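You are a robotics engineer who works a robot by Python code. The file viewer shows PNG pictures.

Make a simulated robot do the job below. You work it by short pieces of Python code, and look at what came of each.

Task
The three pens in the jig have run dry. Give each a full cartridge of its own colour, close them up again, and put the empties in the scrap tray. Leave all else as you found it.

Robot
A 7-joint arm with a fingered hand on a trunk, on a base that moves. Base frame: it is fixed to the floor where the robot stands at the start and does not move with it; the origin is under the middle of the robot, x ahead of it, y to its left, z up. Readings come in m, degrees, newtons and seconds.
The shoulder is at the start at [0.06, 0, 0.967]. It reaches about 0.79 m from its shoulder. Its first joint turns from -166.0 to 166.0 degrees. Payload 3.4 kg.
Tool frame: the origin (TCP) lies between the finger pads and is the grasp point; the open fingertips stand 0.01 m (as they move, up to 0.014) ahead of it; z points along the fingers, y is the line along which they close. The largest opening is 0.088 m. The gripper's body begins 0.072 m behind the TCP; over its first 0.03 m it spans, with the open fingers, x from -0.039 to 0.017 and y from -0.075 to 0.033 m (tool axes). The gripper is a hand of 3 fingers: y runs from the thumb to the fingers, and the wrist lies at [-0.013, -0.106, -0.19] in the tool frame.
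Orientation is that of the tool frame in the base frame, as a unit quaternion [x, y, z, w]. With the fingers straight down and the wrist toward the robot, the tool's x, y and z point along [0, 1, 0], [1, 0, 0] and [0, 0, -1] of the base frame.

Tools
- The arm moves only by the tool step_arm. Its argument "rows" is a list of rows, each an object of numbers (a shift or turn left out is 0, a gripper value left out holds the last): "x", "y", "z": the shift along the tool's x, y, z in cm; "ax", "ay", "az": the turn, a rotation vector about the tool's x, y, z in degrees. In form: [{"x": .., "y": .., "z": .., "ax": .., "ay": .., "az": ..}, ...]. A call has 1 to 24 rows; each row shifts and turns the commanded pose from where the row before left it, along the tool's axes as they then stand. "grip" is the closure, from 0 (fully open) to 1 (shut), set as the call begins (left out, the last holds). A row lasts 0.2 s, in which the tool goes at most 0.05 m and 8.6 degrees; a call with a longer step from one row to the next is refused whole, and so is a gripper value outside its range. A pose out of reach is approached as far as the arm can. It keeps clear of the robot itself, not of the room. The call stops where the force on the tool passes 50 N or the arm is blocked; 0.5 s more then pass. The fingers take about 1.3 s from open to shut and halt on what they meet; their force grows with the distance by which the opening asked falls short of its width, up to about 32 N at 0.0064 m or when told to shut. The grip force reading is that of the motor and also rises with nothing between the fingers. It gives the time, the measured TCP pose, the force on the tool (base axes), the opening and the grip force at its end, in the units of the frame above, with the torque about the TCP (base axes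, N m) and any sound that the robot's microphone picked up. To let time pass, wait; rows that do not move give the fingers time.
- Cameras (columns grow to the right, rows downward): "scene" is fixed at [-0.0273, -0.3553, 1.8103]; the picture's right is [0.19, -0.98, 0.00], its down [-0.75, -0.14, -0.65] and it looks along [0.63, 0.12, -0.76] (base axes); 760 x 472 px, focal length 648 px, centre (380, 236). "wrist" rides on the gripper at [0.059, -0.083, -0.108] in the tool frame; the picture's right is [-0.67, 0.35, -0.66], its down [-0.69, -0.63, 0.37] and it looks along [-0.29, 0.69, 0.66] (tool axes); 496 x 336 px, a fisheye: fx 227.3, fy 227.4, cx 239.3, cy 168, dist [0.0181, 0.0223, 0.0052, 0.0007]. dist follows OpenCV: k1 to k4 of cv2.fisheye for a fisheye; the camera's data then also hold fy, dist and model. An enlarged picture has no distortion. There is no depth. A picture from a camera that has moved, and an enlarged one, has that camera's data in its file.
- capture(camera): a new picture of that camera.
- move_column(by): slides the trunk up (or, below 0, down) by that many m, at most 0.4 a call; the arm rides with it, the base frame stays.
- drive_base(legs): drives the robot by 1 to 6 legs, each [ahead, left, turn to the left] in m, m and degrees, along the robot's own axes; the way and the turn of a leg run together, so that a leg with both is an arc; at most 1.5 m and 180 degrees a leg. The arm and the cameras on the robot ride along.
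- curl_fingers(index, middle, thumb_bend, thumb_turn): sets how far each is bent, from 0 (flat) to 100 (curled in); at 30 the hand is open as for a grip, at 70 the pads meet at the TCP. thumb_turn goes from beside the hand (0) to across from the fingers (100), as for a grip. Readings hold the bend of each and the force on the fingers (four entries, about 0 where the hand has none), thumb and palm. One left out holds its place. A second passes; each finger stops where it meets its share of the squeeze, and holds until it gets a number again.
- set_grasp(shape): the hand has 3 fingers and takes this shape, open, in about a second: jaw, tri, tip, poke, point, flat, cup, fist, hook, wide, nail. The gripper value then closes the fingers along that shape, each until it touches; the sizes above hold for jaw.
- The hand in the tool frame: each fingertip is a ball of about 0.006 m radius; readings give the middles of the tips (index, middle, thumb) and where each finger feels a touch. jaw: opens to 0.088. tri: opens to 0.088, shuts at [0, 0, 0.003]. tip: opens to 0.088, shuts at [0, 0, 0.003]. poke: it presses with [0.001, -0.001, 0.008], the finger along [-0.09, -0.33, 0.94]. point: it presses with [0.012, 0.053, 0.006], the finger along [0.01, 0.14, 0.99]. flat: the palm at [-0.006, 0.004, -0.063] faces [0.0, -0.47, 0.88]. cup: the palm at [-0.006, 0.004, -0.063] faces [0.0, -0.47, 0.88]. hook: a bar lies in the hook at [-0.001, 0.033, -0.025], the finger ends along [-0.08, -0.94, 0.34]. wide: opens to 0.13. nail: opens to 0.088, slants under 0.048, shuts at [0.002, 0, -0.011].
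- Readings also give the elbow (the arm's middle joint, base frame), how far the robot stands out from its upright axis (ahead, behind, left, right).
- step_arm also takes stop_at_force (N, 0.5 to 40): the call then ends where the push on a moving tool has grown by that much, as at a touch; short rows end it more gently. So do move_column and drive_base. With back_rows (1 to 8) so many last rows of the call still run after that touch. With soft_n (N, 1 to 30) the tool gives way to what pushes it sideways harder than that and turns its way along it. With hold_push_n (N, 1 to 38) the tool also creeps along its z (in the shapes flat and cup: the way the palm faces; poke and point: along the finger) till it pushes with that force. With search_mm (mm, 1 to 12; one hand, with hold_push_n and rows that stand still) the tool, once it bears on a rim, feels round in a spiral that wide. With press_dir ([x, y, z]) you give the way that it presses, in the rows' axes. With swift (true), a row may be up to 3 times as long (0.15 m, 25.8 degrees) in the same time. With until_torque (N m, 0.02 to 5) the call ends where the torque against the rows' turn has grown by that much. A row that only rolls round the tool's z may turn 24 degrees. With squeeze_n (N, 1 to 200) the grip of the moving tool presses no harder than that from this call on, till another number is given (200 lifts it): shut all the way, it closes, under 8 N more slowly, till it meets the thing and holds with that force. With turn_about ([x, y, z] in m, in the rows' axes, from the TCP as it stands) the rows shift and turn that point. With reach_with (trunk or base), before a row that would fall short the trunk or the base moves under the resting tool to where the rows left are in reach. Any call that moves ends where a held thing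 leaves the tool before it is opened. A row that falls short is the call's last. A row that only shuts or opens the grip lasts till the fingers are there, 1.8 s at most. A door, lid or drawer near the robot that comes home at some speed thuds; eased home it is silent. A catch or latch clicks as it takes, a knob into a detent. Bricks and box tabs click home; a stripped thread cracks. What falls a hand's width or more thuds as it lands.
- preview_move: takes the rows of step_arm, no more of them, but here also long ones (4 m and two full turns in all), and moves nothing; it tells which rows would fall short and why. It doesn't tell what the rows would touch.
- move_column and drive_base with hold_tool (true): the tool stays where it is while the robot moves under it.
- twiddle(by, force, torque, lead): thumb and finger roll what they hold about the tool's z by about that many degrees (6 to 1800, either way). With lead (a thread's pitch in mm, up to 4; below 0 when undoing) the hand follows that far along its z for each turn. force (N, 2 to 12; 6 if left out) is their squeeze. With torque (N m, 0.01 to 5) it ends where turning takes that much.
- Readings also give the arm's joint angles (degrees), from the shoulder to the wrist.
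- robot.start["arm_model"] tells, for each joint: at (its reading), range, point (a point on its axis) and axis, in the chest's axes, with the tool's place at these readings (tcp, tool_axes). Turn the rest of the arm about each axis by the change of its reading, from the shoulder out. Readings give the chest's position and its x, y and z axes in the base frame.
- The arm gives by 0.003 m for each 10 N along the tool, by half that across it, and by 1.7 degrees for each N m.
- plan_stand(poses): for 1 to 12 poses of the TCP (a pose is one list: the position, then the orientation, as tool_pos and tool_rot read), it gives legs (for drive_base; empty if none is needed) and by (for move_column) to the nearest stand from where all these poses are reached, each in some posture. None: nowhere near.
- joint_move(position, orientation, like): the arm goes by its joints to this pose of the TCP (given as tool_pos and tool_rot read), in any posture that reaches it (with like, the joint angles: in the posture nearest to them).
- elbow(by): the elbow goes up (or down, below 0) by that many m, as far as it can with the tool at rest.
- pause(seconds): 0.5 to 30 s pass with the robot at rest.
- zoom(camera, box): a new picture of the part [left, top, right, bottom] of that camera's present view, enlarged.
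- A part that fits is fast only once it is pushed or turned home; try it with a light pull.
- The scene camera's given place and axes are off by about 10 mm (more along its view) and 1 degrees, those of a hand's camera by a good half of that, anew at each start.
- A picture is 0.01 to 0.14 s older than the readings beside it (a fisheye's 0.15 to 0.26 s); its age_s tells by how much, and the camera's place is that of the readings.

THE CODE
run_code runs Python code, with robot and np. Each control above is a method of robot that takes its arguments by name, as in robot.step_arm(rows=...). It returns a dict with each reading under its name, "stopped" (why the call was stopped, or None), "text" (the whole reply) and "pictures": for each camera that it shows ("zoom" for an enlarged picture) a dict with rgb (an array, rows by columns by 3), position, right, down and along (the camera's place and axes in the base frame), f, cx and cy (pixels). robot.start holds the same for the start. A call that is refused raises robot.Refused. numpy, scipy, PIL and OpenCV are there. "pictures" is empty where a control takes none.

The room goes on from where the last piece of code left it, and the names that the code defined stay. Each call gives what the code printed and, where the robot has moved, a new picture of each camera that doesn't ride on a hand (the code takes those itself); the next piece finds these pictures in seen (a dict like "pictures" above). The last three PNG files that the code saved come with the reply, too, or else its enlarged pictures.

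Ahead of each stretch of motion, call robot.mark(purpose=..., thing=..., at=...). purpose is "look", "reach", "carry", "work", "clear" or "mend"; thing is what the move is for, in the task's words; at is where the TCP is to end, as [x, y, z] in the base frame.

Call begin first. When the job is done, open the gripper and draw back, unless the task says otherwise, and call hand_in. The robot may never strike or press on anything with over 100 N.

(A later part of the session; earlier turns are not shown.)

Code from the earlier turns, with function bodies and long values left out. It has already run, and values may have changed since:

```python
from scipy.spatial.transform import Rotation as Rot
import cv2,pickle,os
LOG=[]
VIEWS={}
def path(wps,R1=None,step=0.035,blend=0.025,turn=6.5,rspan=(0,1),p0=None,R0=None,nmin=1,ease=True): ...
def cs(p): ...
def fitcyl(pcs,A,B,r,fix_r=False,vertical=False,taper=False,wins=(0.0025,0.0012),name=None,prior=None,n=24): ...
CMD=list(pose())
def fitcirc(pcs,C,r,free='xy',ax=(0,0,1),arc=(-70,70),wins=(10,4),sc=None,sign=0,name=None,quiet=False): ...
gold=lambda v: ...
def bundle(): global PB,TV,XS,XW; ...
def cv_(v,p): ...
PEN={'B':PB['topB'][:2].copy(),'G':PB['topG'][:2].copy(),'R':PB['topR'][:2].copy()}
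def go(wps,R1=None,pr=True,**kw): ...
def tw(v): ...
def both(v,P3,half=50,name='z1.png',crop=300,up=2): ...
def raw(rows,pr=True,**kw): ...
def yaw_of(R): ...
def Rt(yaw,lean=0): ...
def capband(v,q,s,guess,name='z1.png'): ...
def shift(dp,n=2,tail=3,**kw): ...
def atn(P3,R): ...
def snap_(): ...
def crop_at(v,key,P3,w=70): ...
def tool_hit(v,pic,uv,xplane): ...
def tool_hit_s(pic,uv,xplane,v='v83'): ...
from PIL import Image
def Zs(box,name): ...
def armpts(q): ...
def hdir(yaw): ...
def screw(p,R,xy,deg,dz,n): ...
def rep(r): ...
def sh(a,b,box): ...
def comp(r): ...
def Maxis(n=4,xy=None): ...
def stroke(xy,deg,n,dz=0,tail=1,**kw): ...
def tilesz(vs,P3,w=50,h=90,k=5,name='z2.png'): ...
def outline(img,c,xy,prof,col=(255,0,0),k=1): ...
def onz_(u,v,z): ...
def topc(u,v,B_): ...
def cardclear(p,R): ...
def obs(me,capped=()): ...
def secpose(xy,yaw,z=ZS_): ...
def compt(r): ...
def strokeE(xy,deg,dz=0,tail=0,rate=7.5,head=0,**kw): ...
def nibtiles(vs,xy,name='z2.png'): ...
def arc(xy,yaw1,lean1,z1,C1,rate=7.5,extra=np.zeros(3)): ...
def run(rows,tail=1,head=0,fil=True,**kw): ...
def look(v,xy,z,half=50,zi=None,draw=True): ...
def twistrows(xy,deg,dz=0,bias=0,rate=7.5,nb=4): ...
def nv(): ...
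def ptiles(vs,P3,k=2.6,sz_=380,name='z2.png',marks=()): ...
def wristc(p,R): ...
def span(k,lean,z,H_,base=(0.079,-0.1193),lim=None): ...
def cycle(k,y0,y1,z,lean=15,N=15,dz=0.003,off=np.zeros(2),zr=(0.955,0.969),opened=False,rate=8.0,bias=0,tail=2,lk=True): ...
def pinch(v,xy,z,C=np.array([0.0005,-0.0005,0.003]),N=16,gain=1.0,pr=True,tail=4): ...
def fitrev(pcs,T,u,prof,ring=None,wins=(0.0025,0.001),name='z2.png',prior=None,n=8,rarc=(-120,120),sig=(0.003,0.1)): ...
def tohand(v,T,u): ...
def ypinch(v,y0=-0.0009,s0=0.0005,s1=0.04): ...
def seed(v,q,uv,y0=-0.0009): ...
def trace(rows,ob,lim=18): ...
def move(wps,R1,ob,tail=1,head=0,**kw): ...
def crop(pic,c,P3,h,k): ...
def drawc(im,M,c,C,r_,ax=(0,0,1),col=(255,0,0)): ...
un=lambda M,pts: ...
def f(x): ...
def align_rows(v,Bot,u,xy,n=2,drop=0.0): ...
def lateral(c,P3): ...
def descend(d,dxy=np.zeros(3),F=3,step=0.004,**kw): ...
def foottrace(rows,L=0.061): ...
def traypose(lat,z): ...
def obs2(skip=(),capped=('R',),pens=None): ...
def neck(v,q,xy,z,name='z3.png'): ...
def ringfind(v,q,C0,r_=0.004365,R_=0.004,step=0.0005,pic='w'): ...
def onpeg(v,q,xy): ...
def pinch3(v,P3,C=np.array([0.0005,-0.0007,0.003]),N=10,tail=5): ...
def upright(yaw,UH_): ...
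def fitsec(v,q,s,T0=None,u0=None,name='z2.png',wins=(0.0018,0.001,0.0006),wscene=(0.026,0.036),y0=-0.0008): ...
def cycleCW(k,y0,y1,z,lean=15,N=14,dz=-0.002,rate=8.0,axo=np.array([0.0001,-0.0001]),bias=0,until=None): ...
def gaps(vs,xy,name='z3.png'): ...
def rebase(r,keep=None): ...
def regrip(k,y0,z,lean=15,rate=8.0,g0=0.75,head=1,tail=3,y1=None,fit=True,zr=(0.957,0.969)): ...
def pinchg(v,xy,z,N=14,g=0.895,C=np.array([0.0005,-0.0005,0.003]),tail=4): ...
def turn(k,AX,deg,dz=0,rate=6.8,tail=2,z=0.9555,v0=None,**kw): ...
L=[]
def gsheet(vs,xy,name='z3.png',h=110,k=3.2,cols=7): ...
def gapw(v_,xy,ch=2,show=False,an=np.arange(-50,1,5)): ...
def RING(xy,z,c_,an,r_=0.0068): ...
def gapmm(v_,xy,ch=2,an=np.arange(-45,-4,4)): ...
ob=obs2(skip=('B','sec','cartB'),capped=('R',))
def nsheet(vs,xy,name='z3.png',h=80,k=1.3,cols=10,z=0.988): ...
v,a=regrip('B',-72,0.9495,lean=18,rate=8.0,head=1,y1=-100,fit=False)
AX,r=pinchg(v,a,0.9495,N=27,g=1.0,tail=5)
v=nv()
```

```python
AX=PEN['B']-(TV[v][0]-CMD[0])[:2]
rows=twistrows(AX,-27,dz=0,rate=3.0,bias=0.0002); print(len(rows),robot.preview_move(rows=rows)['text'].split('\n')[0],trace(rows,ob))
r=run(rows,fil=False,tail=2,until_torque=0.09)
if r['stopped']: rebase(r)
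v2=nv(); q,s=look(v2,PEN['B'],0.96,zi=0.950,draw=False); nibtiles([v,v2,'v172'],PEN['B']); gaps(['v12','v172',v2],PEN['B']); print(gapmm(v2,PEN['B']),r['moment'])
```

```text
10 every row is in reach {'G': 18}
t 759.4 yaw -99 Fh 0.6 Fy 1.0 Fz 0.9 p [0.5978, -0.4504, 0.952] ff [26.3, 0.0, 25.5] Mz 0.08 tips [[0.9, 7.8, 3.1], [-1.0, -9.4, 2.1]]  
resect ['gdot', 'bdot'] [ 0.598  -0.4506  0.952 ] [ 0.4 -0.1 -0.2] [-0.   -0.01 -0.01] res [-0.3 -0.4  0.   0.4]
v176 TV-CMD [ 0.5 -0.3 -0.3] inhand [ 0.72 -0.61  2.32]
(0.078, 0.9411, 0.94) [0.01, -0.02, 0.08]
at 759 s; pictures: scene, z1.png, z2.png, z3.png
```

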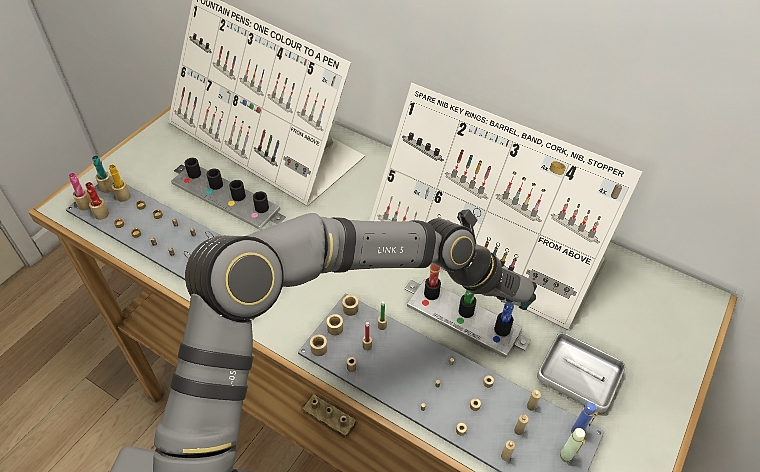

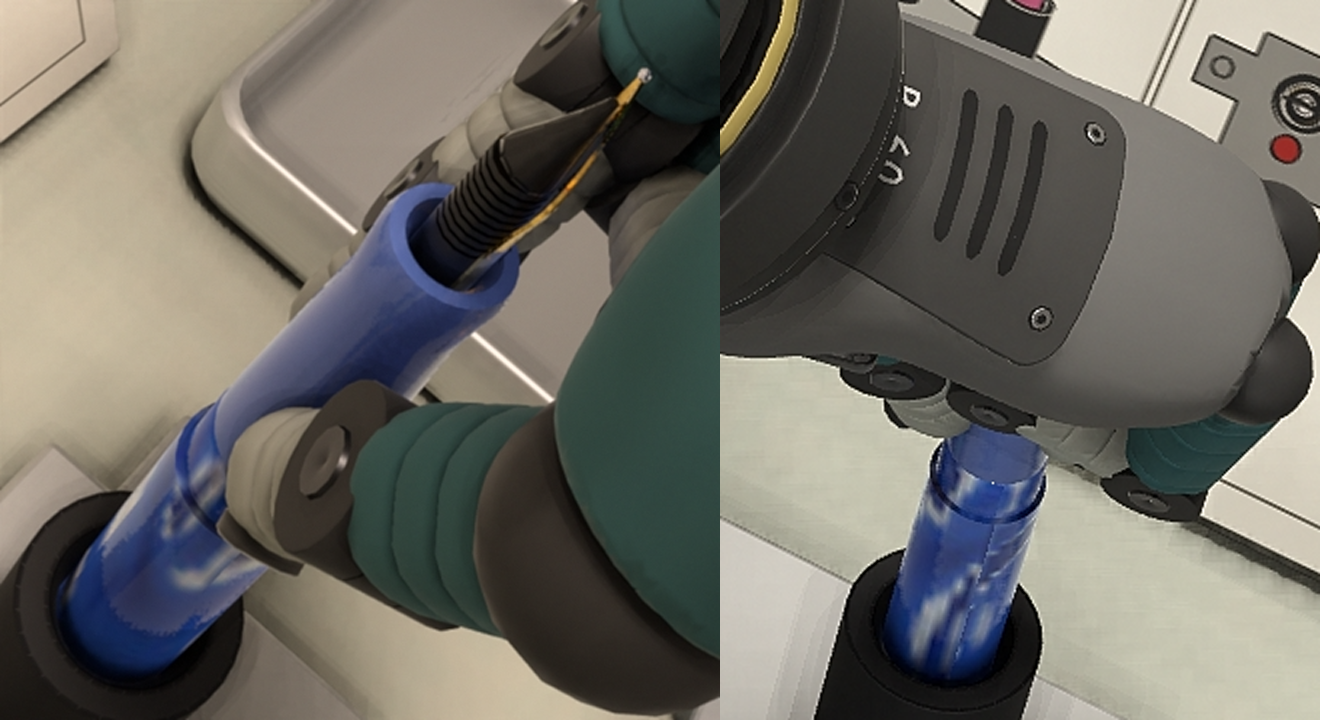

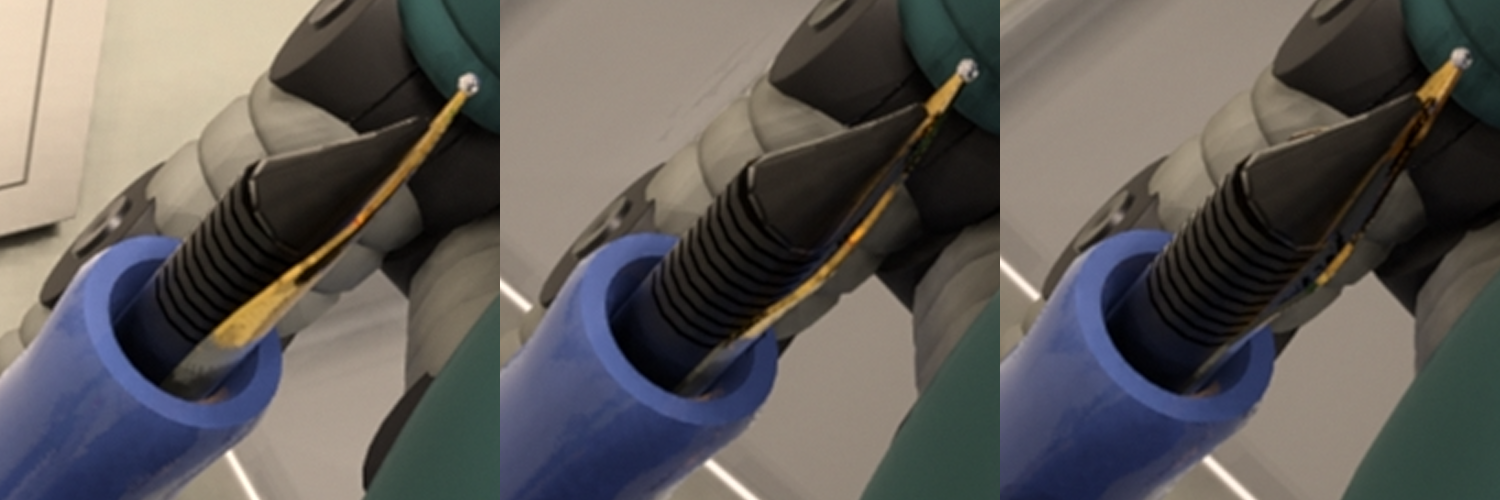

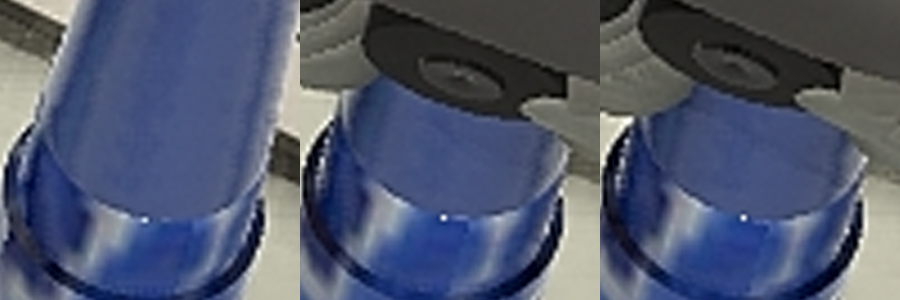

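```python
for i,L_ in enumerate(LOG):
    if 'moment' not in L_: continue
    if not(205<L_['clock']<250): continue
    p=np.array(L_['tool_pos']); ff=L_['finger forces']; F=np.array(L_.get('mean force') or L_['wrist_force'])
    print(i,L_['clock'],L_['shape'],p.tolist(),'yaw %.0f'%yaw_of(Rot.from_quat(L_['tool_rot'])),'gap',L_['finger_gap'],'F',np.round(F,1).tolist(),'ff',ff[0],ff[1],ff[4],np.round(np.array(L_['fingertips'])[[0,2]]*1000,1).tolist(),L_.get('heard') or '',L_.get('stopped') or '')
R0=Rt(-30,0); CCAP=np.array([0.0003,-0.0007,0.003]); pR=np.r_[PEN['R'],1.001]-R0.apply(CCAP)
rows=path([CMD[0]+[0,0,0.085],pR+[0,0,0.04],pR+[0,0,0.012]],R0,p0=CMD[0],R0=CMD[1],rspan=(0.2,0.85),blend=[0.03,0.015])
ob=obs2(skip=('sec','cartB'),capped=('R',)); print(len(rows),trace(rows,ob),robot.preview_move(rows=rows)['text'][:300])
```

```text
101 206.9 tip [0.6199, -0.3857, 0.9631] yaw -88 gap 0.0054 F [-3.9, 1.4, -0.2] ff 27.0 0.0 25.6 [[1.2, 7.3, 3.1], [0.1, -8.2, 1.8]]  
102 210.9 tip [0.6208, -0.3857, 0.9616] yaw -88 gap 0.0261 F [-1.1, 0.4, -0.4] ff 0.0 0.0 0.1 [[0.7, 18.7, 2.7], [-0.2, -19.3, 2.4]]  
103 211.6 tip [0.6229, -0.3851, 0.9652] yaw -88 gap 0.0257 F [0.1, -0.3, 0.0] ff 0.1 0.1 0.1 [[0.7, 18.7, 2.7], [-0.2, -19.3, 2.4]]  
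104 213.0 tip [0.6245, -0.3842, 0.9645] yaw -88 gap 0.0089 F [0.4, 0.0, 0.1] ff 27.0 0.0 27.0 [[0.1, 9.3, 3.4], [1.4, -7.9, 2.1]]  
105 214.0 tip [0.6256, -0.3833, 0.9648] yaw -88 gap 0.007 F [5.4, 0.5, 0.2] ff 25.6 0.1 26.3 [[0.1, 9.3, 3.4], [-0.2, -6.9, 0.8]]  
106 215.9 tip [0.6232, -0.3833, 0.9658] yaw -88 gap 0.0282 F [1.0, -0.1, -0.2] ff 0.0 0.0 0.1 [[0.1, 20.2, 2.9], [-0.3, -21.4, 2.9]]  
107 218.2 tip [0.6236, -0.3854, 0.9704] yaw -60 gap 0.0282 F [-0.3, 0.8, 0.0] ff 0.1 0.0 0.0 [[0.1, 20.2, 2.9], [-0.3, -21.4, 2.9]]  
108 218.7 tip [0.624, -0.3863, 0.9691] yaw -60 gap 0.0282 F [-0.4, 0.2, 1.1] ff 0.1 0.0 0.0 [[0.1, 20.2, 2.9], [-0.3, -21.4, 2.9]]  
109 220.4 tip [0.6246, -0.3866, 0.9676] yaw -60 gap 0.0055 F [0.1, -0.4, -0.0] ff 26.2 0.0 25.4 [[1.7, 6.7, 3.3], [-1.0, -10.2, 1.5]]  
110 221.3 tip [0.6245, -0.3867, 0.9675] yaw -60 gap 0.0055 F [1.2, -0.3, 0.1] ff 26.6 0.0 25.5 [[1.7, 6.7, 3.3], [-0.3, -9.9, 1.7]]  
111 222.6 tip [0.6233, -0.3865, 0.9688] yaw -60 gap 0.0052 F [0.9, -0.2, -7.1] ff 25.7 0.1 24.6 [[1.7, 6.7, 3.3], [-0.3, -9.9, 1.7]]  
112 224.3 tip [0.6241, -0.386, 0.9697] yaw -60 gap 0.0052 F [-0.6, 0.5, -11.3] ff 24.8 0.0 25.8 [[1.7, 6.7, 3.3], [-0.3, -9.9, 1.7]]  
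113 226.6 tip [0.624, -0.3861, 0.9699] yaw -60 gap 0.0051 F [-0.9, 1.0, -12.4] ff 24.7 0.0 25.7 [[1.7, 6.7, 3.3], [-0.3, -9.9, 1.7]]  
114 227.7 tip [0.6238, -0.388, 0.9682] yaw -52 gap 0.0056 F [-1.1, 1.8, -7.5] ff 25.3 0.0 26.2 [[1.7, 6.7, 3.3], [1.8, -10.1, 2.8]]  
115 228.8 tip [0.6235, -0.3882, 0.9681] yaw -44 gap 0.0056 F [-0.0, 0.2, -6.7] ff 25.5 0.1 25.7 [[1.7, 6.7, 3.3], [3.6, -10.1, 2.2]]  
116 230.0 tip [0.6234, -0.3881, 0.9683] yaw -36 gap 0.0052 F [0.7, 0.5, -6.5] ff 26.6 0.1 26.5 [[1.7, 6.7, 3.3], [4.8, -9.5, 2.6]]  
117 231.1 tip [0.6229, -0.3886, 0.9678] yaw -28 gap 0.0051 F [1.4, -0.9, 0.2] ff 29.0 0.1 25.0 [[1.7, 6.7, 3.3], [3.9, -9.9, 1.9]]  
118 233.4 tip [0.6275, -0.3927, 0.9667] yaw -28 gap 0.0034 F [10.2, -8.0, -3.8] ff 17.0 0.0 0.1 [[2.4, 0.0, 1.1], [-4.1, 9.2, -6.0]]  stopped in row 1: the held thing left the tool; the commanded pose is now the measured one
119 236.1 tip [0.6194, -0.393, 0.9692] yaw -28 gap 0.0279 F [1.2, -0.9, -0.5] ff 0.1 0.0 0.1 [[-0.5, 19.7, 2.6], [-0.2, -20.7, 3.8]]  
120 237.9 tip [0.6236, -0.3859, 0.9877] yaw -60 gap 0.0203 F [-0.5, 0.1, 0.7] ff 0.0 0.0 0.1 [[-0.6, 17.0, 4.0], [0.6, -16.9, 2.4]]  
121 238.7 tip [0.6251, -0.3861, 0.9899] yaw -60 gap 0.0197 F [-0.5, 0.3, -0.2] ff 0.1 0.0 0.0 [[-0.6, 17.0, 4.0], [0.6, -16.9, 2.4]]  
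122 240.3 tip [0.6254, -0.3854, 0.9892] yaw -60 gap 0.0024 F [0.3, 0.4, 0.1] ff 4.6 0.0 4.4 [[1.8, 1.6, 1.8], [0.9, -6.1, 1.8]]  
123 241.5 tip [0.6249, -0.3829, 0.9885] yaw -60 gap 0.0006 F [0.8, 4.2, -0.8] ff 0.0 0.0 0.0 [[2.7, -2.6, 0.9], [-0.8, -5.4, 0.8]]  
124 243.4 tip [0.6249, -0.3847, 0.9885] yaw -60 gap 0.0194 F [0.3, 1.7, -0.2] ff 0.0 0.1 0.0 [[-0.3, 14.3, 3.0], [-0.3, -16.2, 1.6]]  
125 244.3 tip [0.6242, -0.3872, 0.9871] yaw -60 gap 0.019 F [-0.4, 0.6, -0.2] ff 0.0 0.0 0.0 [[-0.3, 14.3, 3.0], [-0.3, -16.2, 1.6]]  
126 245.5 tip [0.6243, -0.3872, 0.9871] yaw -60 gap 0.0109 F [0.4, 0.3, 1.0] ff 0.1 0.0 0.1 [[-0.2, 13.7, 3.7], [0.1, -14.0, 2.8]]  
127 246.6 tip [0.6244, -0.3881, 0.9868] yaw -60 gap 0.0014 F [-0.2, -0.3, 0.6] ff 5.9 0.0 5.8 [[1.4, 4.6, 3.6], [0.2, -8.9, 1.3]]  
128 247.3 tip [0.6244, -0.3881, 0.9873] yaw -60 gap 0.0 F [0.2, 0.1, -0.0] ff 7.5 0.0 7.4 [[0.8, 4.8, 3.2], [-0.5, -9.2, 3.1]]  
129 248.2 tip [0.6258, -0.3836, 0.9895] yaw -60 gap 0.0 F [0.3, 2.9, -1.4] ff 8.9 0.0 9.2 [[3.1, -4.5, 1.4], [-1.5, -4.9, 1.2]]  
130 249.1 tip [0.6258, -0.384, 0.991] yaw -60 gap 0.0 F [1.1, 5.1, -2.2] ff 0.1 0.0 10.5 [[3.1, -4.5, 1.4], [-3.5, -4.5, 1.9]]  
18 {'B': 12, 'G': 19, 'R': 12} every row is in reach
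fingertips at the last pose, as now bent (base frame): [[0.656, -0.323, 1.012], [0.644, -0.324, 1.064], [0.64, -0.315, 1.013]]
at 759 s; pictures: scene
```

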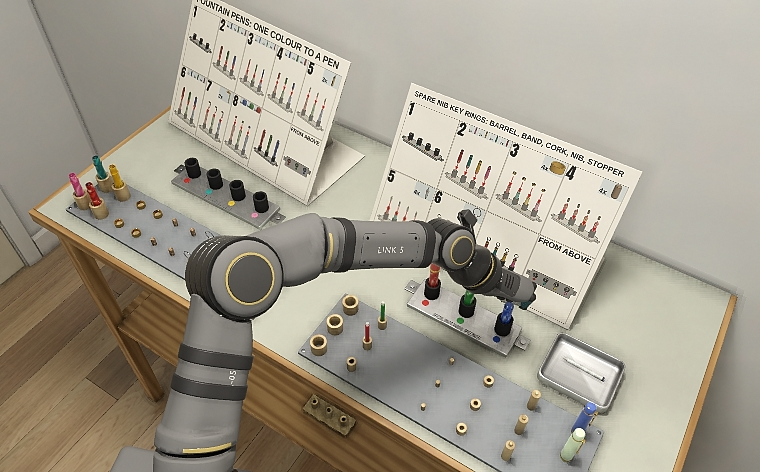

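```python
def plog(t0,t1):
  for i,L_ in enumerate(LOG):
    if 'moment' not in L_: continue
    if not(t0<L_['clock']<t1): continue
    p=np.array(L_['tool_pos']); ff=L_['finger forces']; F=np.array(L_.get('mean force') or L_['wrist_force'])
    print(i,L_['clock'],L_['shape'],p.tolist(),'yaw %.0f'%yaw_of(Rot.from_quat(L_['tool_rot'])),'gap',L_['finger_gap'],'F',np.round(F,1).tolist(),'ff',ff[0],ff[1],ff[4],np.round(np.array(L_['fingertips'])[[0,2]]*1000,1).tolist(),L_.get('heard') or '',(L_.get('stopped') or '')[:40])
for i,L_ in enumerate(LOG):
    if 'tool_pos' in L_ and (np.linalg.norm(np.array(L_['tool_pos'])[:2]-PB['fat2'][:2])<0.01 or np.linalg.norm(np.array(L_['tool_pos'])[:2]-PB['fat3'][:2])<0.01): print(i,L_['clock'])
plog(0,45); plog(160,195)
```

```text
7 13.9
8 14.7
9 16.9
10 18.5
93 186.6
94 188.9
95 190.7
0 1.4 jaw [0.26, -0.4454, 1.0308] yaw 0 gap 0.0876 F [0.3, -0.2, -0.3] ff 0.0 0.1 0.1 [[5.0, 49.0, 2.2], [0.4, -50.1, 0.8]]  
1 2.3 tip [0.2598, -0.4471, 1.0306] yaw 0 gap 0.088 F [-0.3, 0.1, -0.1] ff 0.0 0.0 0.0 [[0.4, 48.5, 2.5], [0.4, -50.1, 0.8]]  
2 4.0 tip [0.4319, -0.4484, 1.0561] yaw -18 gap 0.0485 F [0.9, -0.7, 0.0] ff 0.0 0.0 0.1 [[-0.5, 30.0, 3.5], [0.2, -30.5, 3.3]]  
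3 5.8 tip [0.598, -0.4516, 1.0411] yaw -30 gap 0.0485 F [-0.9, 0.1, 0.2] ff 0.1 0.1 0.1 [[-0.5, 30.0, 3.5], [0.2, -30.5, 3.3]]  
4 7.0 tip [0.5999, -0.4525, 1.0044] yaw -30 gap 0.0298 F [0.1, -1.3, 0.0] ff 0.1 0.0 0.0 [[0.5, 21.4, 3.9], [0.1, -22.3, 3.2]]  
5 8.6 tip [0.6004, -0.453, 1.004] yaw -30 gap 0.0097 F [1.1, -0.7, -0.0] ff 20.6 0.1 18.7 [[1.6, 10.1, 3.5], [0.3, -13.9, 1.5]]  
6 10.0 tip [0.5995, -0.4521, 1.015] yaw -30 gap 0.0096 F [-0.1, -0.5, 0.0] ff 19.6 0.0 19.0 [[1.6, 10.1, 3.5], [0.3, -13.9, 1.5]] pop 
7 13.9 tip [0.4369, -0.5819, 0.9609] yaw -30 gap 0.008 F [-0.9, -0.1, -0.5] ff 18.4 0.0 18.4 [[0.1, 10.1, 4.0], [1.5, -13.3, 2.2]]  
8 14.7 tip [0.4404, -0.5835, 0.9566] yaw -30 gap 0.0082 F [-0.2, -0.1, -0.6] ff 18.4 0.0 18.3 [[0.1, 10.1, 4.0], [1.5, -13.3, 2.2]]  
9 16.9 tip [0.4409, -0.5829, 0.9282] yaw -30 gap 0.0083 F [0.5, -0.2, 2.0] ff 20.0 0.0 19.6 [[1.7, 10.4, 3.8], [-0.1, -13.1, 1.7]]  stopped in row 7: the force on the tool 
10 18.5 tip [0.4405, -0.5831, 0.9279] yaw -30 gap 0.0324 F [0.1, 0.0, 0.4] ff 0.0 0.0 0.0 [[0.3, 22.4, 2.7], [0.4, -23.1, 2.1]]  
11 21.2 tip [0.5986, -0.4517, 0.9977] yaw -45 gap 0.0322 F [0.7, -0.3, -0.4] ff 0.0 0.1 0.0 [[0.3, 22.4, 2.7], [0.4, -23.1, 2.1]]  
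12 23.8 tip [0.5995, -0.4512, 0.977] yaw -45 gap 0.0216 F [-1.4, 0.0, 0.3] ff 0.0 0.1 0.0 [[0.1, 16.6, 2.9], [-0.7, -16.7, 1.8]]  
74 160.4 tip [0.6029, -0.4589, 0.9656] yaw -70 gap 0.0066 F [-3.5, 7.0, 0.1] ff 21.9 0.0 29.9 [[1.0, 6.3, 1.7], [1.6, -11.0, 2.7]]  
75 161.3 tip [0.603, -0.4607, 0.9686] yaw -70 gap 0.0066 F [-4.2, 8.2, -7.3] ff 21.5 0.0 28.7 [[1.0, 6.3, 1.7], [1.6, -11.0, 2.7]]  
76 162.0 tip [0.6049, -0.4599, 0.9698] yaw -70 gap 0.006 F [-3.7, 6.4, -8.6] ff 22.1 0.0 28.4 [[1.0, 6.3, 1.7], [1.6, -11.0, 2.7]]  
77 162.7 tip [0.6031, -0.4613, 0.9728] yaw -70 gap 0.0058 F [-3.5, 6.6, -10.9] ff 22.2 0.0 27.5 [[1.0, 6.3, 1.7], [1.2, -10.9, 2.4]]  
78 163.9 tip [0.6038, -0.4627, 0.9786] yaw -70 gap 0.0059 F [-1.7, 3.2, -7.4] ff 25.3 0.1 26.8 [[1.0, 6.5, 1.8], [0.7, -9.8, 2.0]]  
79 164.9 tip [0.6058, -0.469, 0.9802] yaw -70 gap 0.0061 F [-1.5, 4.7, -1.5] ff 23.6 0.0 30.3 [[1.0, 6.5, 1.8], [0.7, -9.8, 2.0]]  
80 165.6 tip [0.6083, -0.4726, 0.9822] yaw -70 gap 0.0061 F [-2.7, 5.2, -3.6] ff 25.2 0.1 28.3 [[1.0, 7.5, 2.6], [1.3, -9.1, 1.9]]  
81 166.4 tip [0.6083, -0.4756, 0.9842] yaw -70 gap 0.0064 F [-0.8, 3.3, -3.0] ff 26.8 0.0 27.7 [[1.0, 7.5, 2.6], [1.3, -9.1, 1.9]]  
82 167.1 tip [0.6097, -0.4806, 0.9877] yaw -70 gap 0.0068 F [-0.2, 0.7, -0.1] ff 27.8 0.1 27.7 [[0.9, 11.0, 2.8], [2.9, -7.4, 0.4]]  
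83 168.5 tip [0.6117, -0.4851, 0.991] yaw -70 gap 0.0067 F [-0.3, 0.8, -0.1] ff 27.7 0.0 28.1 [[0.9, 11.0, 2.8], [2.9, -7.4, 0.4]]  
84 169.2 tip [0.6117, -0.4853, 0.991] yaw -70 gap 0.0069 F [-0.2, 0.5, -0.1] ff 14.6 0.0 15.2 [[0.0, 10.0, 2.6], [0.8, -7.7, 2.2]]  
85 171.3 tip [0.5995, -0.4485, 0.9974] yaw -70 gap 0.0072 F [0.0, 0.8, 0.3] ff 10.6 0.0 10.9 [[0.6, 9.7, 2.9], [-1.2, -8.0, 2.6]]  
86 173.8 tip [0.5983, -0.4495, 0.9658] yaw -70 gap 0.0073 F [0.2, 0.5, 1.9] ff 10.9 0.1 11.5 [[0.6, 9.7, 2.9], [1.0, -7.8, 2.2]]  stopped in row 6: the force on the tool 
87 175.2 tip [0.5985, -0.4497, 0.9657] yaw -70 gap 0.0285 F [-0.0, 0.3, 0.2] ff 0.1 0.0 0.1 [[-0.3, 21.3, 3.9], [0.4, -20.8, 1.7]]  
88 177.8 tip [0.6252, -0.3852, 1.0264] yaw -30 gap 0.0333 F [0.2, 0.4, -0.3] ff 0.1 0.1 0.0 [[0.0, 24.2, 4.4], [0.2, -24.1, 3.7]]  
89 178.8 tip [0.6246, -0.3838, 1.0026] yaw -30 gap 0.0333 F [-1.4, 0.8, 0.7] ff 0.0 0.0 0.1 [[0.0, 24.2, 4.4], [0.2, -24.1, 3.7]]  
90 180.4 tip [0.6248, -0.3838, 1.0022] yaw -30 gap 0.0101 F [0.4, -0.3, 0.2] ff 16.4 0.0 15.9 [[-0.3, 10.4, 3.9], [0.3, -13.0, 2.5]]  
91 181.6 tip [0.625, -0.3845, 1.0048] yaw -30 gap 0.0094 F [1.4, -0.1, -3.4] ff 15.7 0.0 14.9 [[-0.3, 10.4, 3.9], [0.6, -13.0, 2.4]]  
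92 182.8 tip [0.6241, -0.3844, 1.0089] yaw -30 gap 0.0084 F [-0.0, -0.2, -2.8] ff 8.7 0.0 8.4 [[3.1, 10.9, 4.5], [-3.3, -11.8, 2.1]] pop 
93 186.6 tip [0.3905, -0.5654, 0.9614] yaw -52 gap 0.0112 F [0.2, -0.3, -0.2] ff 4.9 0.0 4.6 [[-0.4, 11.1, 3.5], [1.2, -14.1, 3.2]]  
94 188.9 tip [0.3962, -0.5642, 0.928] yaw -52 gap 0.0113 F [-0.1, 0.1, 2.5] ff 6.8 0.0 6.4 [[0.8, 10.1, 3.7], [0.7, -15.3, 3.4]]  stopped in row 8: the force on the tool 
95 190.7 tip [0.3957, -0.5643, 0.9277] yaw -52 gap 0.0288 F [0.1, 0.1, 0.5] ff 0.0 0.2 0.1 [[-0.4, 20.6, 4.1], [0.7, -22.3, 3.5]]  
96 193.9 tip [0.6263, -0.3857, 0.9918] yaw -70 gap 0.0288 F [-0.3, 0.1, -0.7] ff 0.1 0.0 0.1 [[-0.4, 20.6, 4.1], [0.7, -22.3, 3.5]]
at 759 s; pictures: none, as the robot has not moved
```

```python
robot.mark(purpose='reach',thing='cap of the red pen',at=pR.round(4).tolist())
r=move([CMD[0]+[0,0,0.085],pR+[0,0,0.05],pR+[0,0,0.024]],R0,ob,head=2,tail=3,grip=0.6,rspan=(0.22,0.9),blend=[0.03,0.015])
v=nv(); q,s=look(v,PEN['R'],1.0,half=50,draw=False)
A,B_,rr=fitcyl([(q,cv_(v,q)),(s,cs(s))],np.r_[PEN['R'],0.945],np.r_[PEN['R'],0.985],0.009,vertical=True,name='z2.png')
```

```text
rows 18 {'B': 12, 'G': 19, 'R': 22} every row is in reach
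t 765.2 yaw -30 Fh 0.5 Fy 0.0 Fz 0.0 p [0.6489, -0.3196, 1.0262] ff [0.0, 0.1, 0.0] Mz -0.01 tips [[0.5, 23.9, 3.4], [-1.1, -23.0, 2.1]]  
   reading-cmd [-0.4 -0.3 -1.8] [0.1  0.06 0.  ]
resect ['rdot', 'gdot', 'bdot'] [ 0.6492 -0.3196  1.0271] [0.3 0.1 0. ] [-0.   -0.01  0.02] res [-0.2  0.2 -0.1 -0.2  0.3 -0.3]
v177 TV-CMD [-0.  -0.2 -0.5] inhand [ 0.57 -0.72 27.12]
fit [ 0.6491 -0.3185  0.945 ] [ 0.6491 -0.3185  0.985 ] dia mm [17.7097 17.7097] n 95 inl 68 tilt [0. 0.]
at 765 s; pictures: scene, z1.png, z2.png
```

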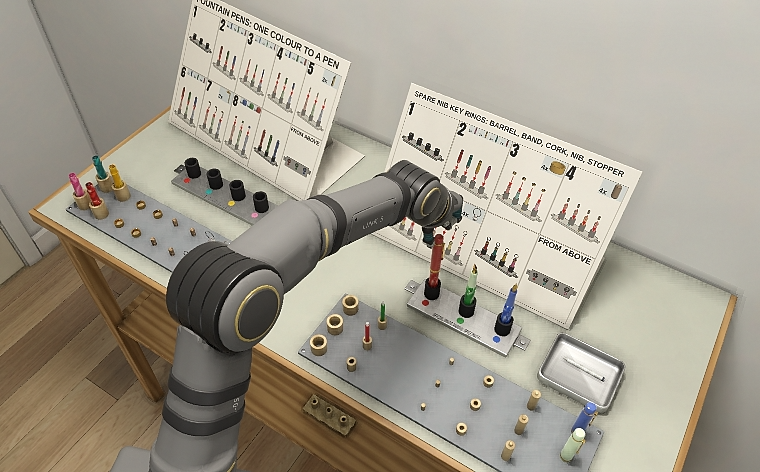

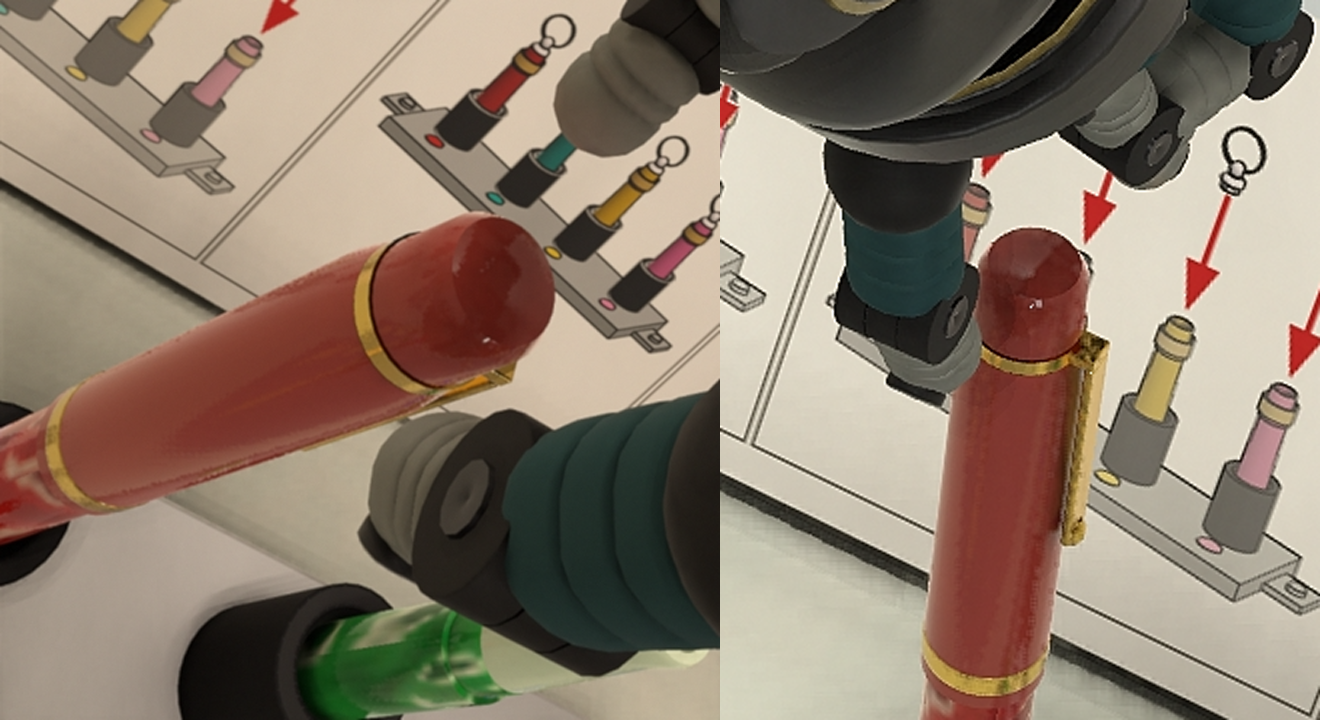

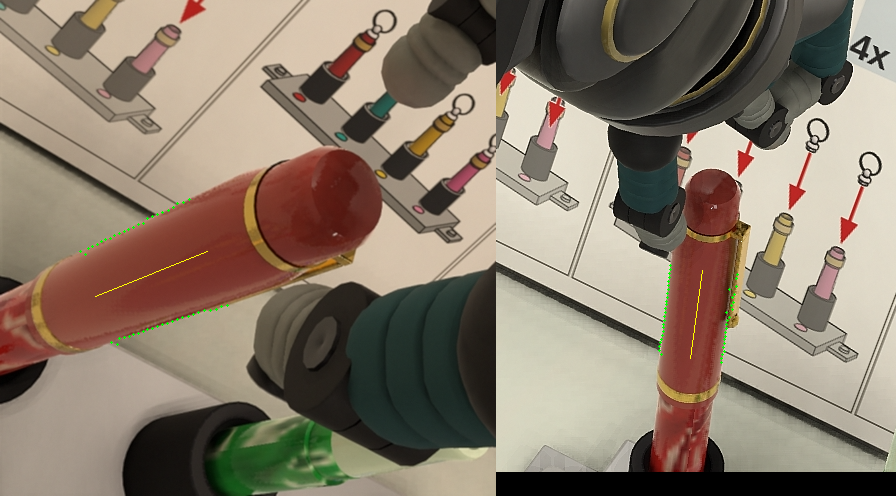

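```python
PEN['R']=np.array([0.6489,-0.3186])
d=np.r_[PEN['R'],1.001]-(TV[v][0]+TV[v][1].apply([0.0005,-0.0009,0.003])); print(np.round(d*1000,1))
r=go([CMD[0]+d],step=0.012,tail=1,pr=False,grip=0.66); print(compt(r))
r=raw([{}]*5,pr=False,grip=1.0,squeeze_n=16); print(compt(r))
v=nv(); q,s=look(v,PEN['R'],1.0,half=50,draw=False,zi=1.001)
```

```text
[  0.2   0.1 -23.1]
t 766.4 yaw -30 Fh -0.3 Fy -0.4 Fz -1.2 p [0.649, -0.3191, 1.0036] ff [0.0, 0.1, 0.1] Mz -0.02 tips [[-0.2, 21.5, 3.8], [0.1, -20.9, 1.4]]  
t 768.1 yaw -30 Fh 0.1 Fy 0.9 Fz 0.3 p [0.6494, -0.3193, 1.0041] ff [16.2, 0.0, 14.6] Mz 0.05 tips [[-0.2, 11.0, 2.5], [-0.4, -13.3, 2.1]]  
resect ['rdot', 'gdot', 'bdot'] [ 0.6493 -0.3192  1.0046] [0.  0.4 0. ] [ 0.01  0.   -0.01] res [-0.2 -0.3 -0.2 -0.1  0.3  0.3]
v178 TV-CMD [-0.   0.1  0.3] inhand [ 0.26 -0.64  3.61]
at 768 s; pictures: scene, z1.png
```

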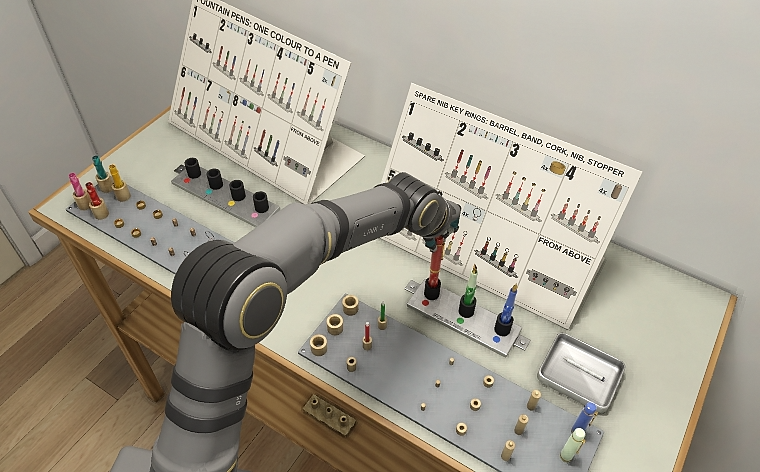

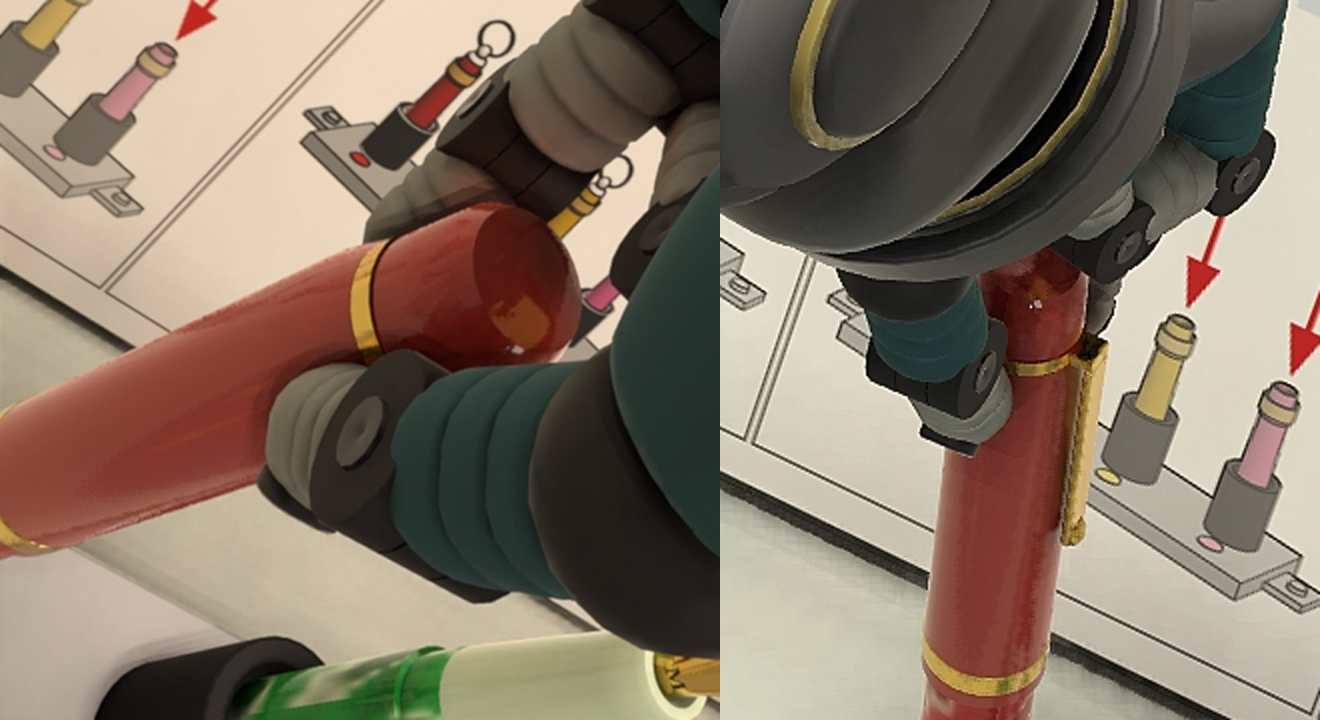

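```python
robot.mark(purpose='work',thing='cap of the red pen',at=(CMD[0]+[0,0,0.011]).round(4).tolist())
r=shift([0,0,0.011],n=4,tail=1,pr=False); print(compt(r))
v=nv(); q,s=look(v,PEN['R'],0.97,half=60,draw=False,zi=1.012)
```

```text
t 769.3 yaw -30 Fh -0.3 Fy -0.1 Fz -0.1 p [0.6494, -0.3186, 1.0141] ff [14.5, 0.0, 14.6] Mz 0.01 tips [[-0.2, 11.0, 2.5], [0.8, -11.8, 1.6]] pop 
resect ['rdot', 'gdot', 'bdot'] [ 0.6488 -0.3183  1.0145] [-0.5  0.7 -0.6] [0.03 0.01 0.01] res [-0.1  0.6 -0.5 -0.  -0.2 -0.3]
v179 TV-CMD [-0.5  0.9 -0.8] inhand [-0.19  0.21  2.48]
at 769 s; pictures: scene, z1.png
```

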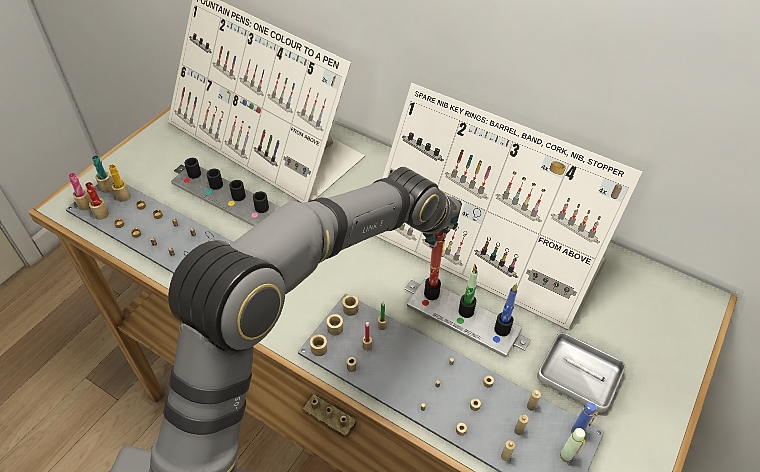

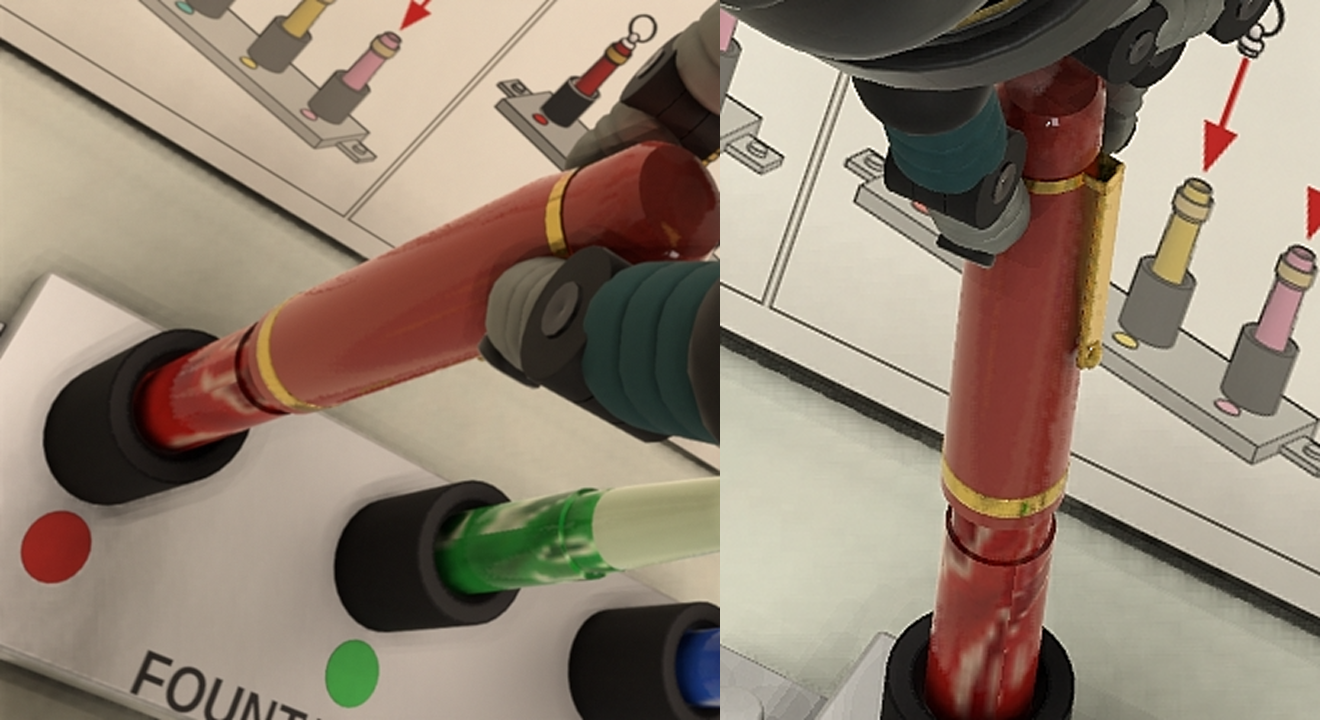

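```python
Cb=capband(v,q,s,np.r_[PEN['R'],0.947],name='z2.png'); print(Cb, TV[v][1].inv().apply(Cb-TV[v][0]))
FAT1=PB['fat1'][:2]+[0.0016,-0.0015]; R1=Rt(-55,0); pH=np.r_[FAT1,0.962-0.003]-R1.apply([0.0003,-0.0007,0.003])
ob=obs2(skip=('sec','cartB'),capped=())
robot.mark(purpose='carry',thing='cap of the red pen',at=(pH-[0,0,0.034]).round(4).tolist())
r=move([np.r_[CMD[0][:2],1.112],np.r_[pH[:2],1.0],pH],R1,ob,tail=4,rspan=(0.25,0.9),blend=[0.02,0.025],step=0.033,squeeze_n=12)
v=nv(); q,s=both(v,np.r_[FAT1,0.90],half=45)
```

```text
circle [ 0.6486 -0.3178  0.9498] dia mm 18.00 n 39 inl 25
[ 0.6486 -0.3178  0.9498] [ 0.0001 -0.0004  0.0647]
rows 17 {} every row is in reach
t 774.0 yaw -55 Fh 0.0 Fy 0.0 Fz -0.2 p [0.3485, -0.5491, 0.9599] ff [10.7, 0.0, 10.8] Mz 0.01 tips [[-0.9, 10.1, 2.9], [1.5, -13.0, 2.4]]  
   reading-cmd [-1.8  0.4 -2.1] [ 0.14 -0.07  0.17]
at 774 s; pictures: scene, z2.png, z1.png
```

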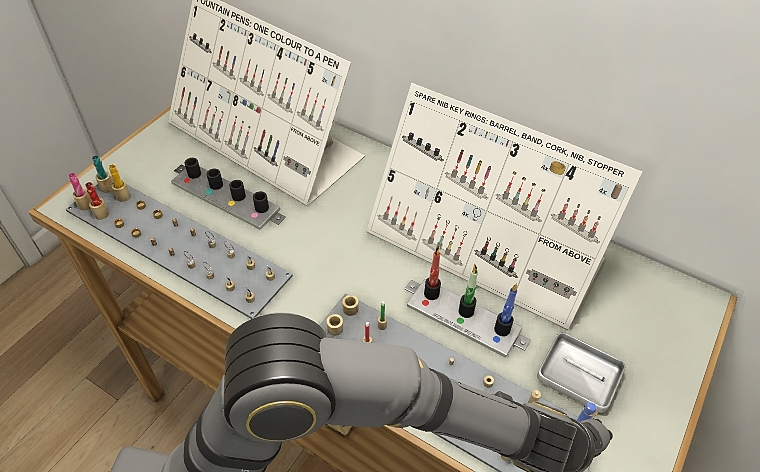

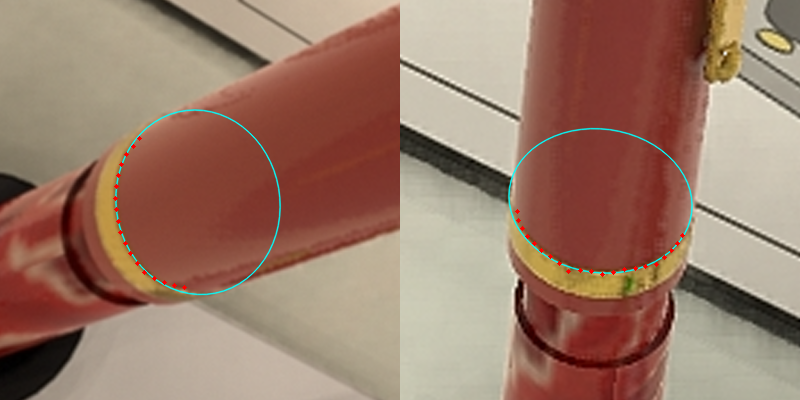

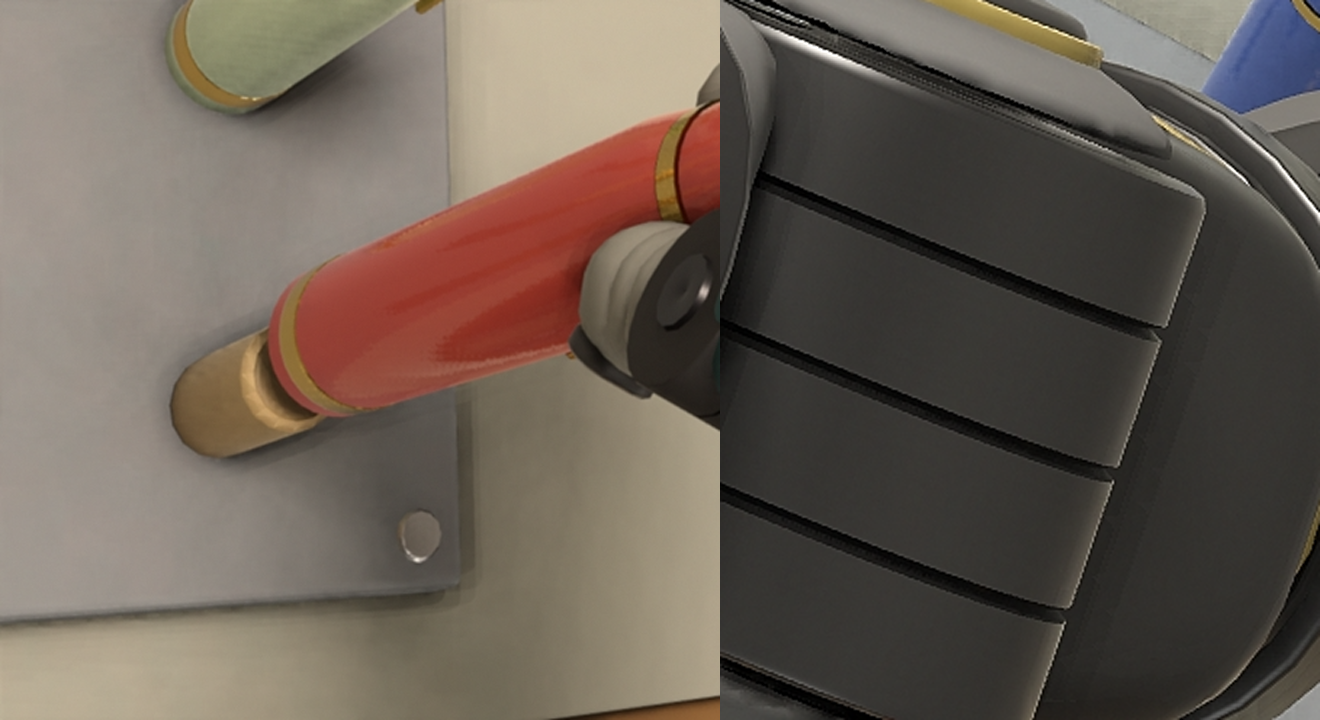

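```python
c_=cv_(v,q); p_,R_=TV[v]
Cb,_=fitcirc([(q,c_)],p_+R_.apply([0.0001,-0.0004,0.0647]),0.009,free='xy',sc=gold,sign=1,wins=(20,6,4),name='z2.png')
print('band in hand',np.round(R_.inv().apply(Cb-p_)*1000,1))
Cp,rp=fitcirc([(q,c_)],np.r_[FAT1,0.858],0.0065,free='xyr',wins=(14,6,3),arc=(-85,85),name='z3.png')
im,M=crop(q,c_,np.r_[FAT1,0.878],350,4)
for z in (0.858,0.878): drawc(im,M,c_,np.r_[Cp[:2],z],rp)
drawc(im,M,c_,Cb,0.009,col=(0,255,255)); Image.fromarray(im).save('z1.png'); print(np.round((Cp-Cb)*1000,1))
```

```text
circle [ 0.351  -0.546   0.8962] dia mm 18.00 n 14 inl 13
band in hand [ 3.  -1.6 64.7]
circle [ 0.3493 -0.5466  0.858 ] dia mm 13.19 n 21 inl 21
[ -1.7  -0.6 -38.2]
at 774 s; pictures: z2.png, z3.png, z1.png
```

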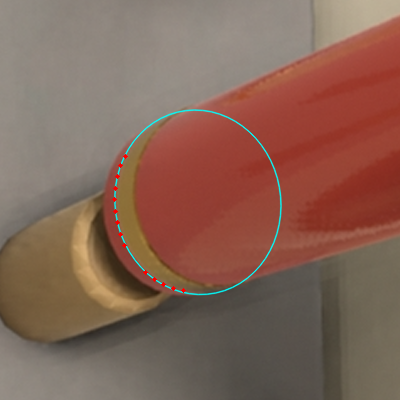

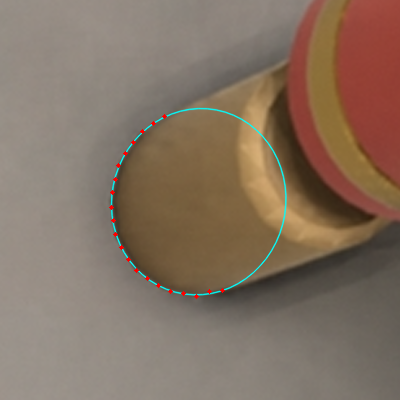

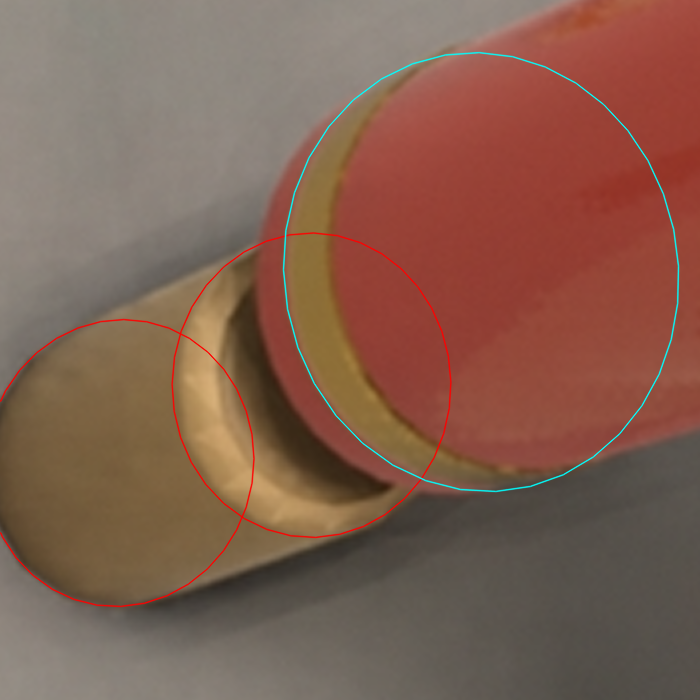

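```python
qa,sa=VIEWS['v179']['zooms']['a'],VIEWS['v179']['scene']
Cl,_=fitcirc([(qa,cv_('v179',qa)),(sa,cs(sa))],[0.6486,-0.3178,0.9465],0.009,free='z',sc=gold,sign=-1,wins=(6,4),name='z3.png')
hl=TV['v179'][1].inv().apply(Cl-TV['v179'][0]); print(hl)
Cb2,_=fitcirc([(q,c_)],p_+R_.apply(hl),0.009,free='xy',sc=gold,sign=1,wins=(12,6,4),name='z2.png')
print('band in hand',np.round(R_.inv().apply(Cb2-p_)*1000,1),'peg-band',np.round((Cp-Cb2)*1000,1))
```

```text
circle [ 0.6486 -0.3178  0.946 ] dia mm 18.00 n 36 inl 27
[ 0.0001 -0.0004  0.0685]
circle [ 0.3511 -0.5479  0.8924] dia mm 18.00 n 14 inl 14
band in hand [ 2.   0.  68.5] peg-band [ -1.8   1.3 -34.4]
at 774 s; pictures: z3.png, z2.png
```

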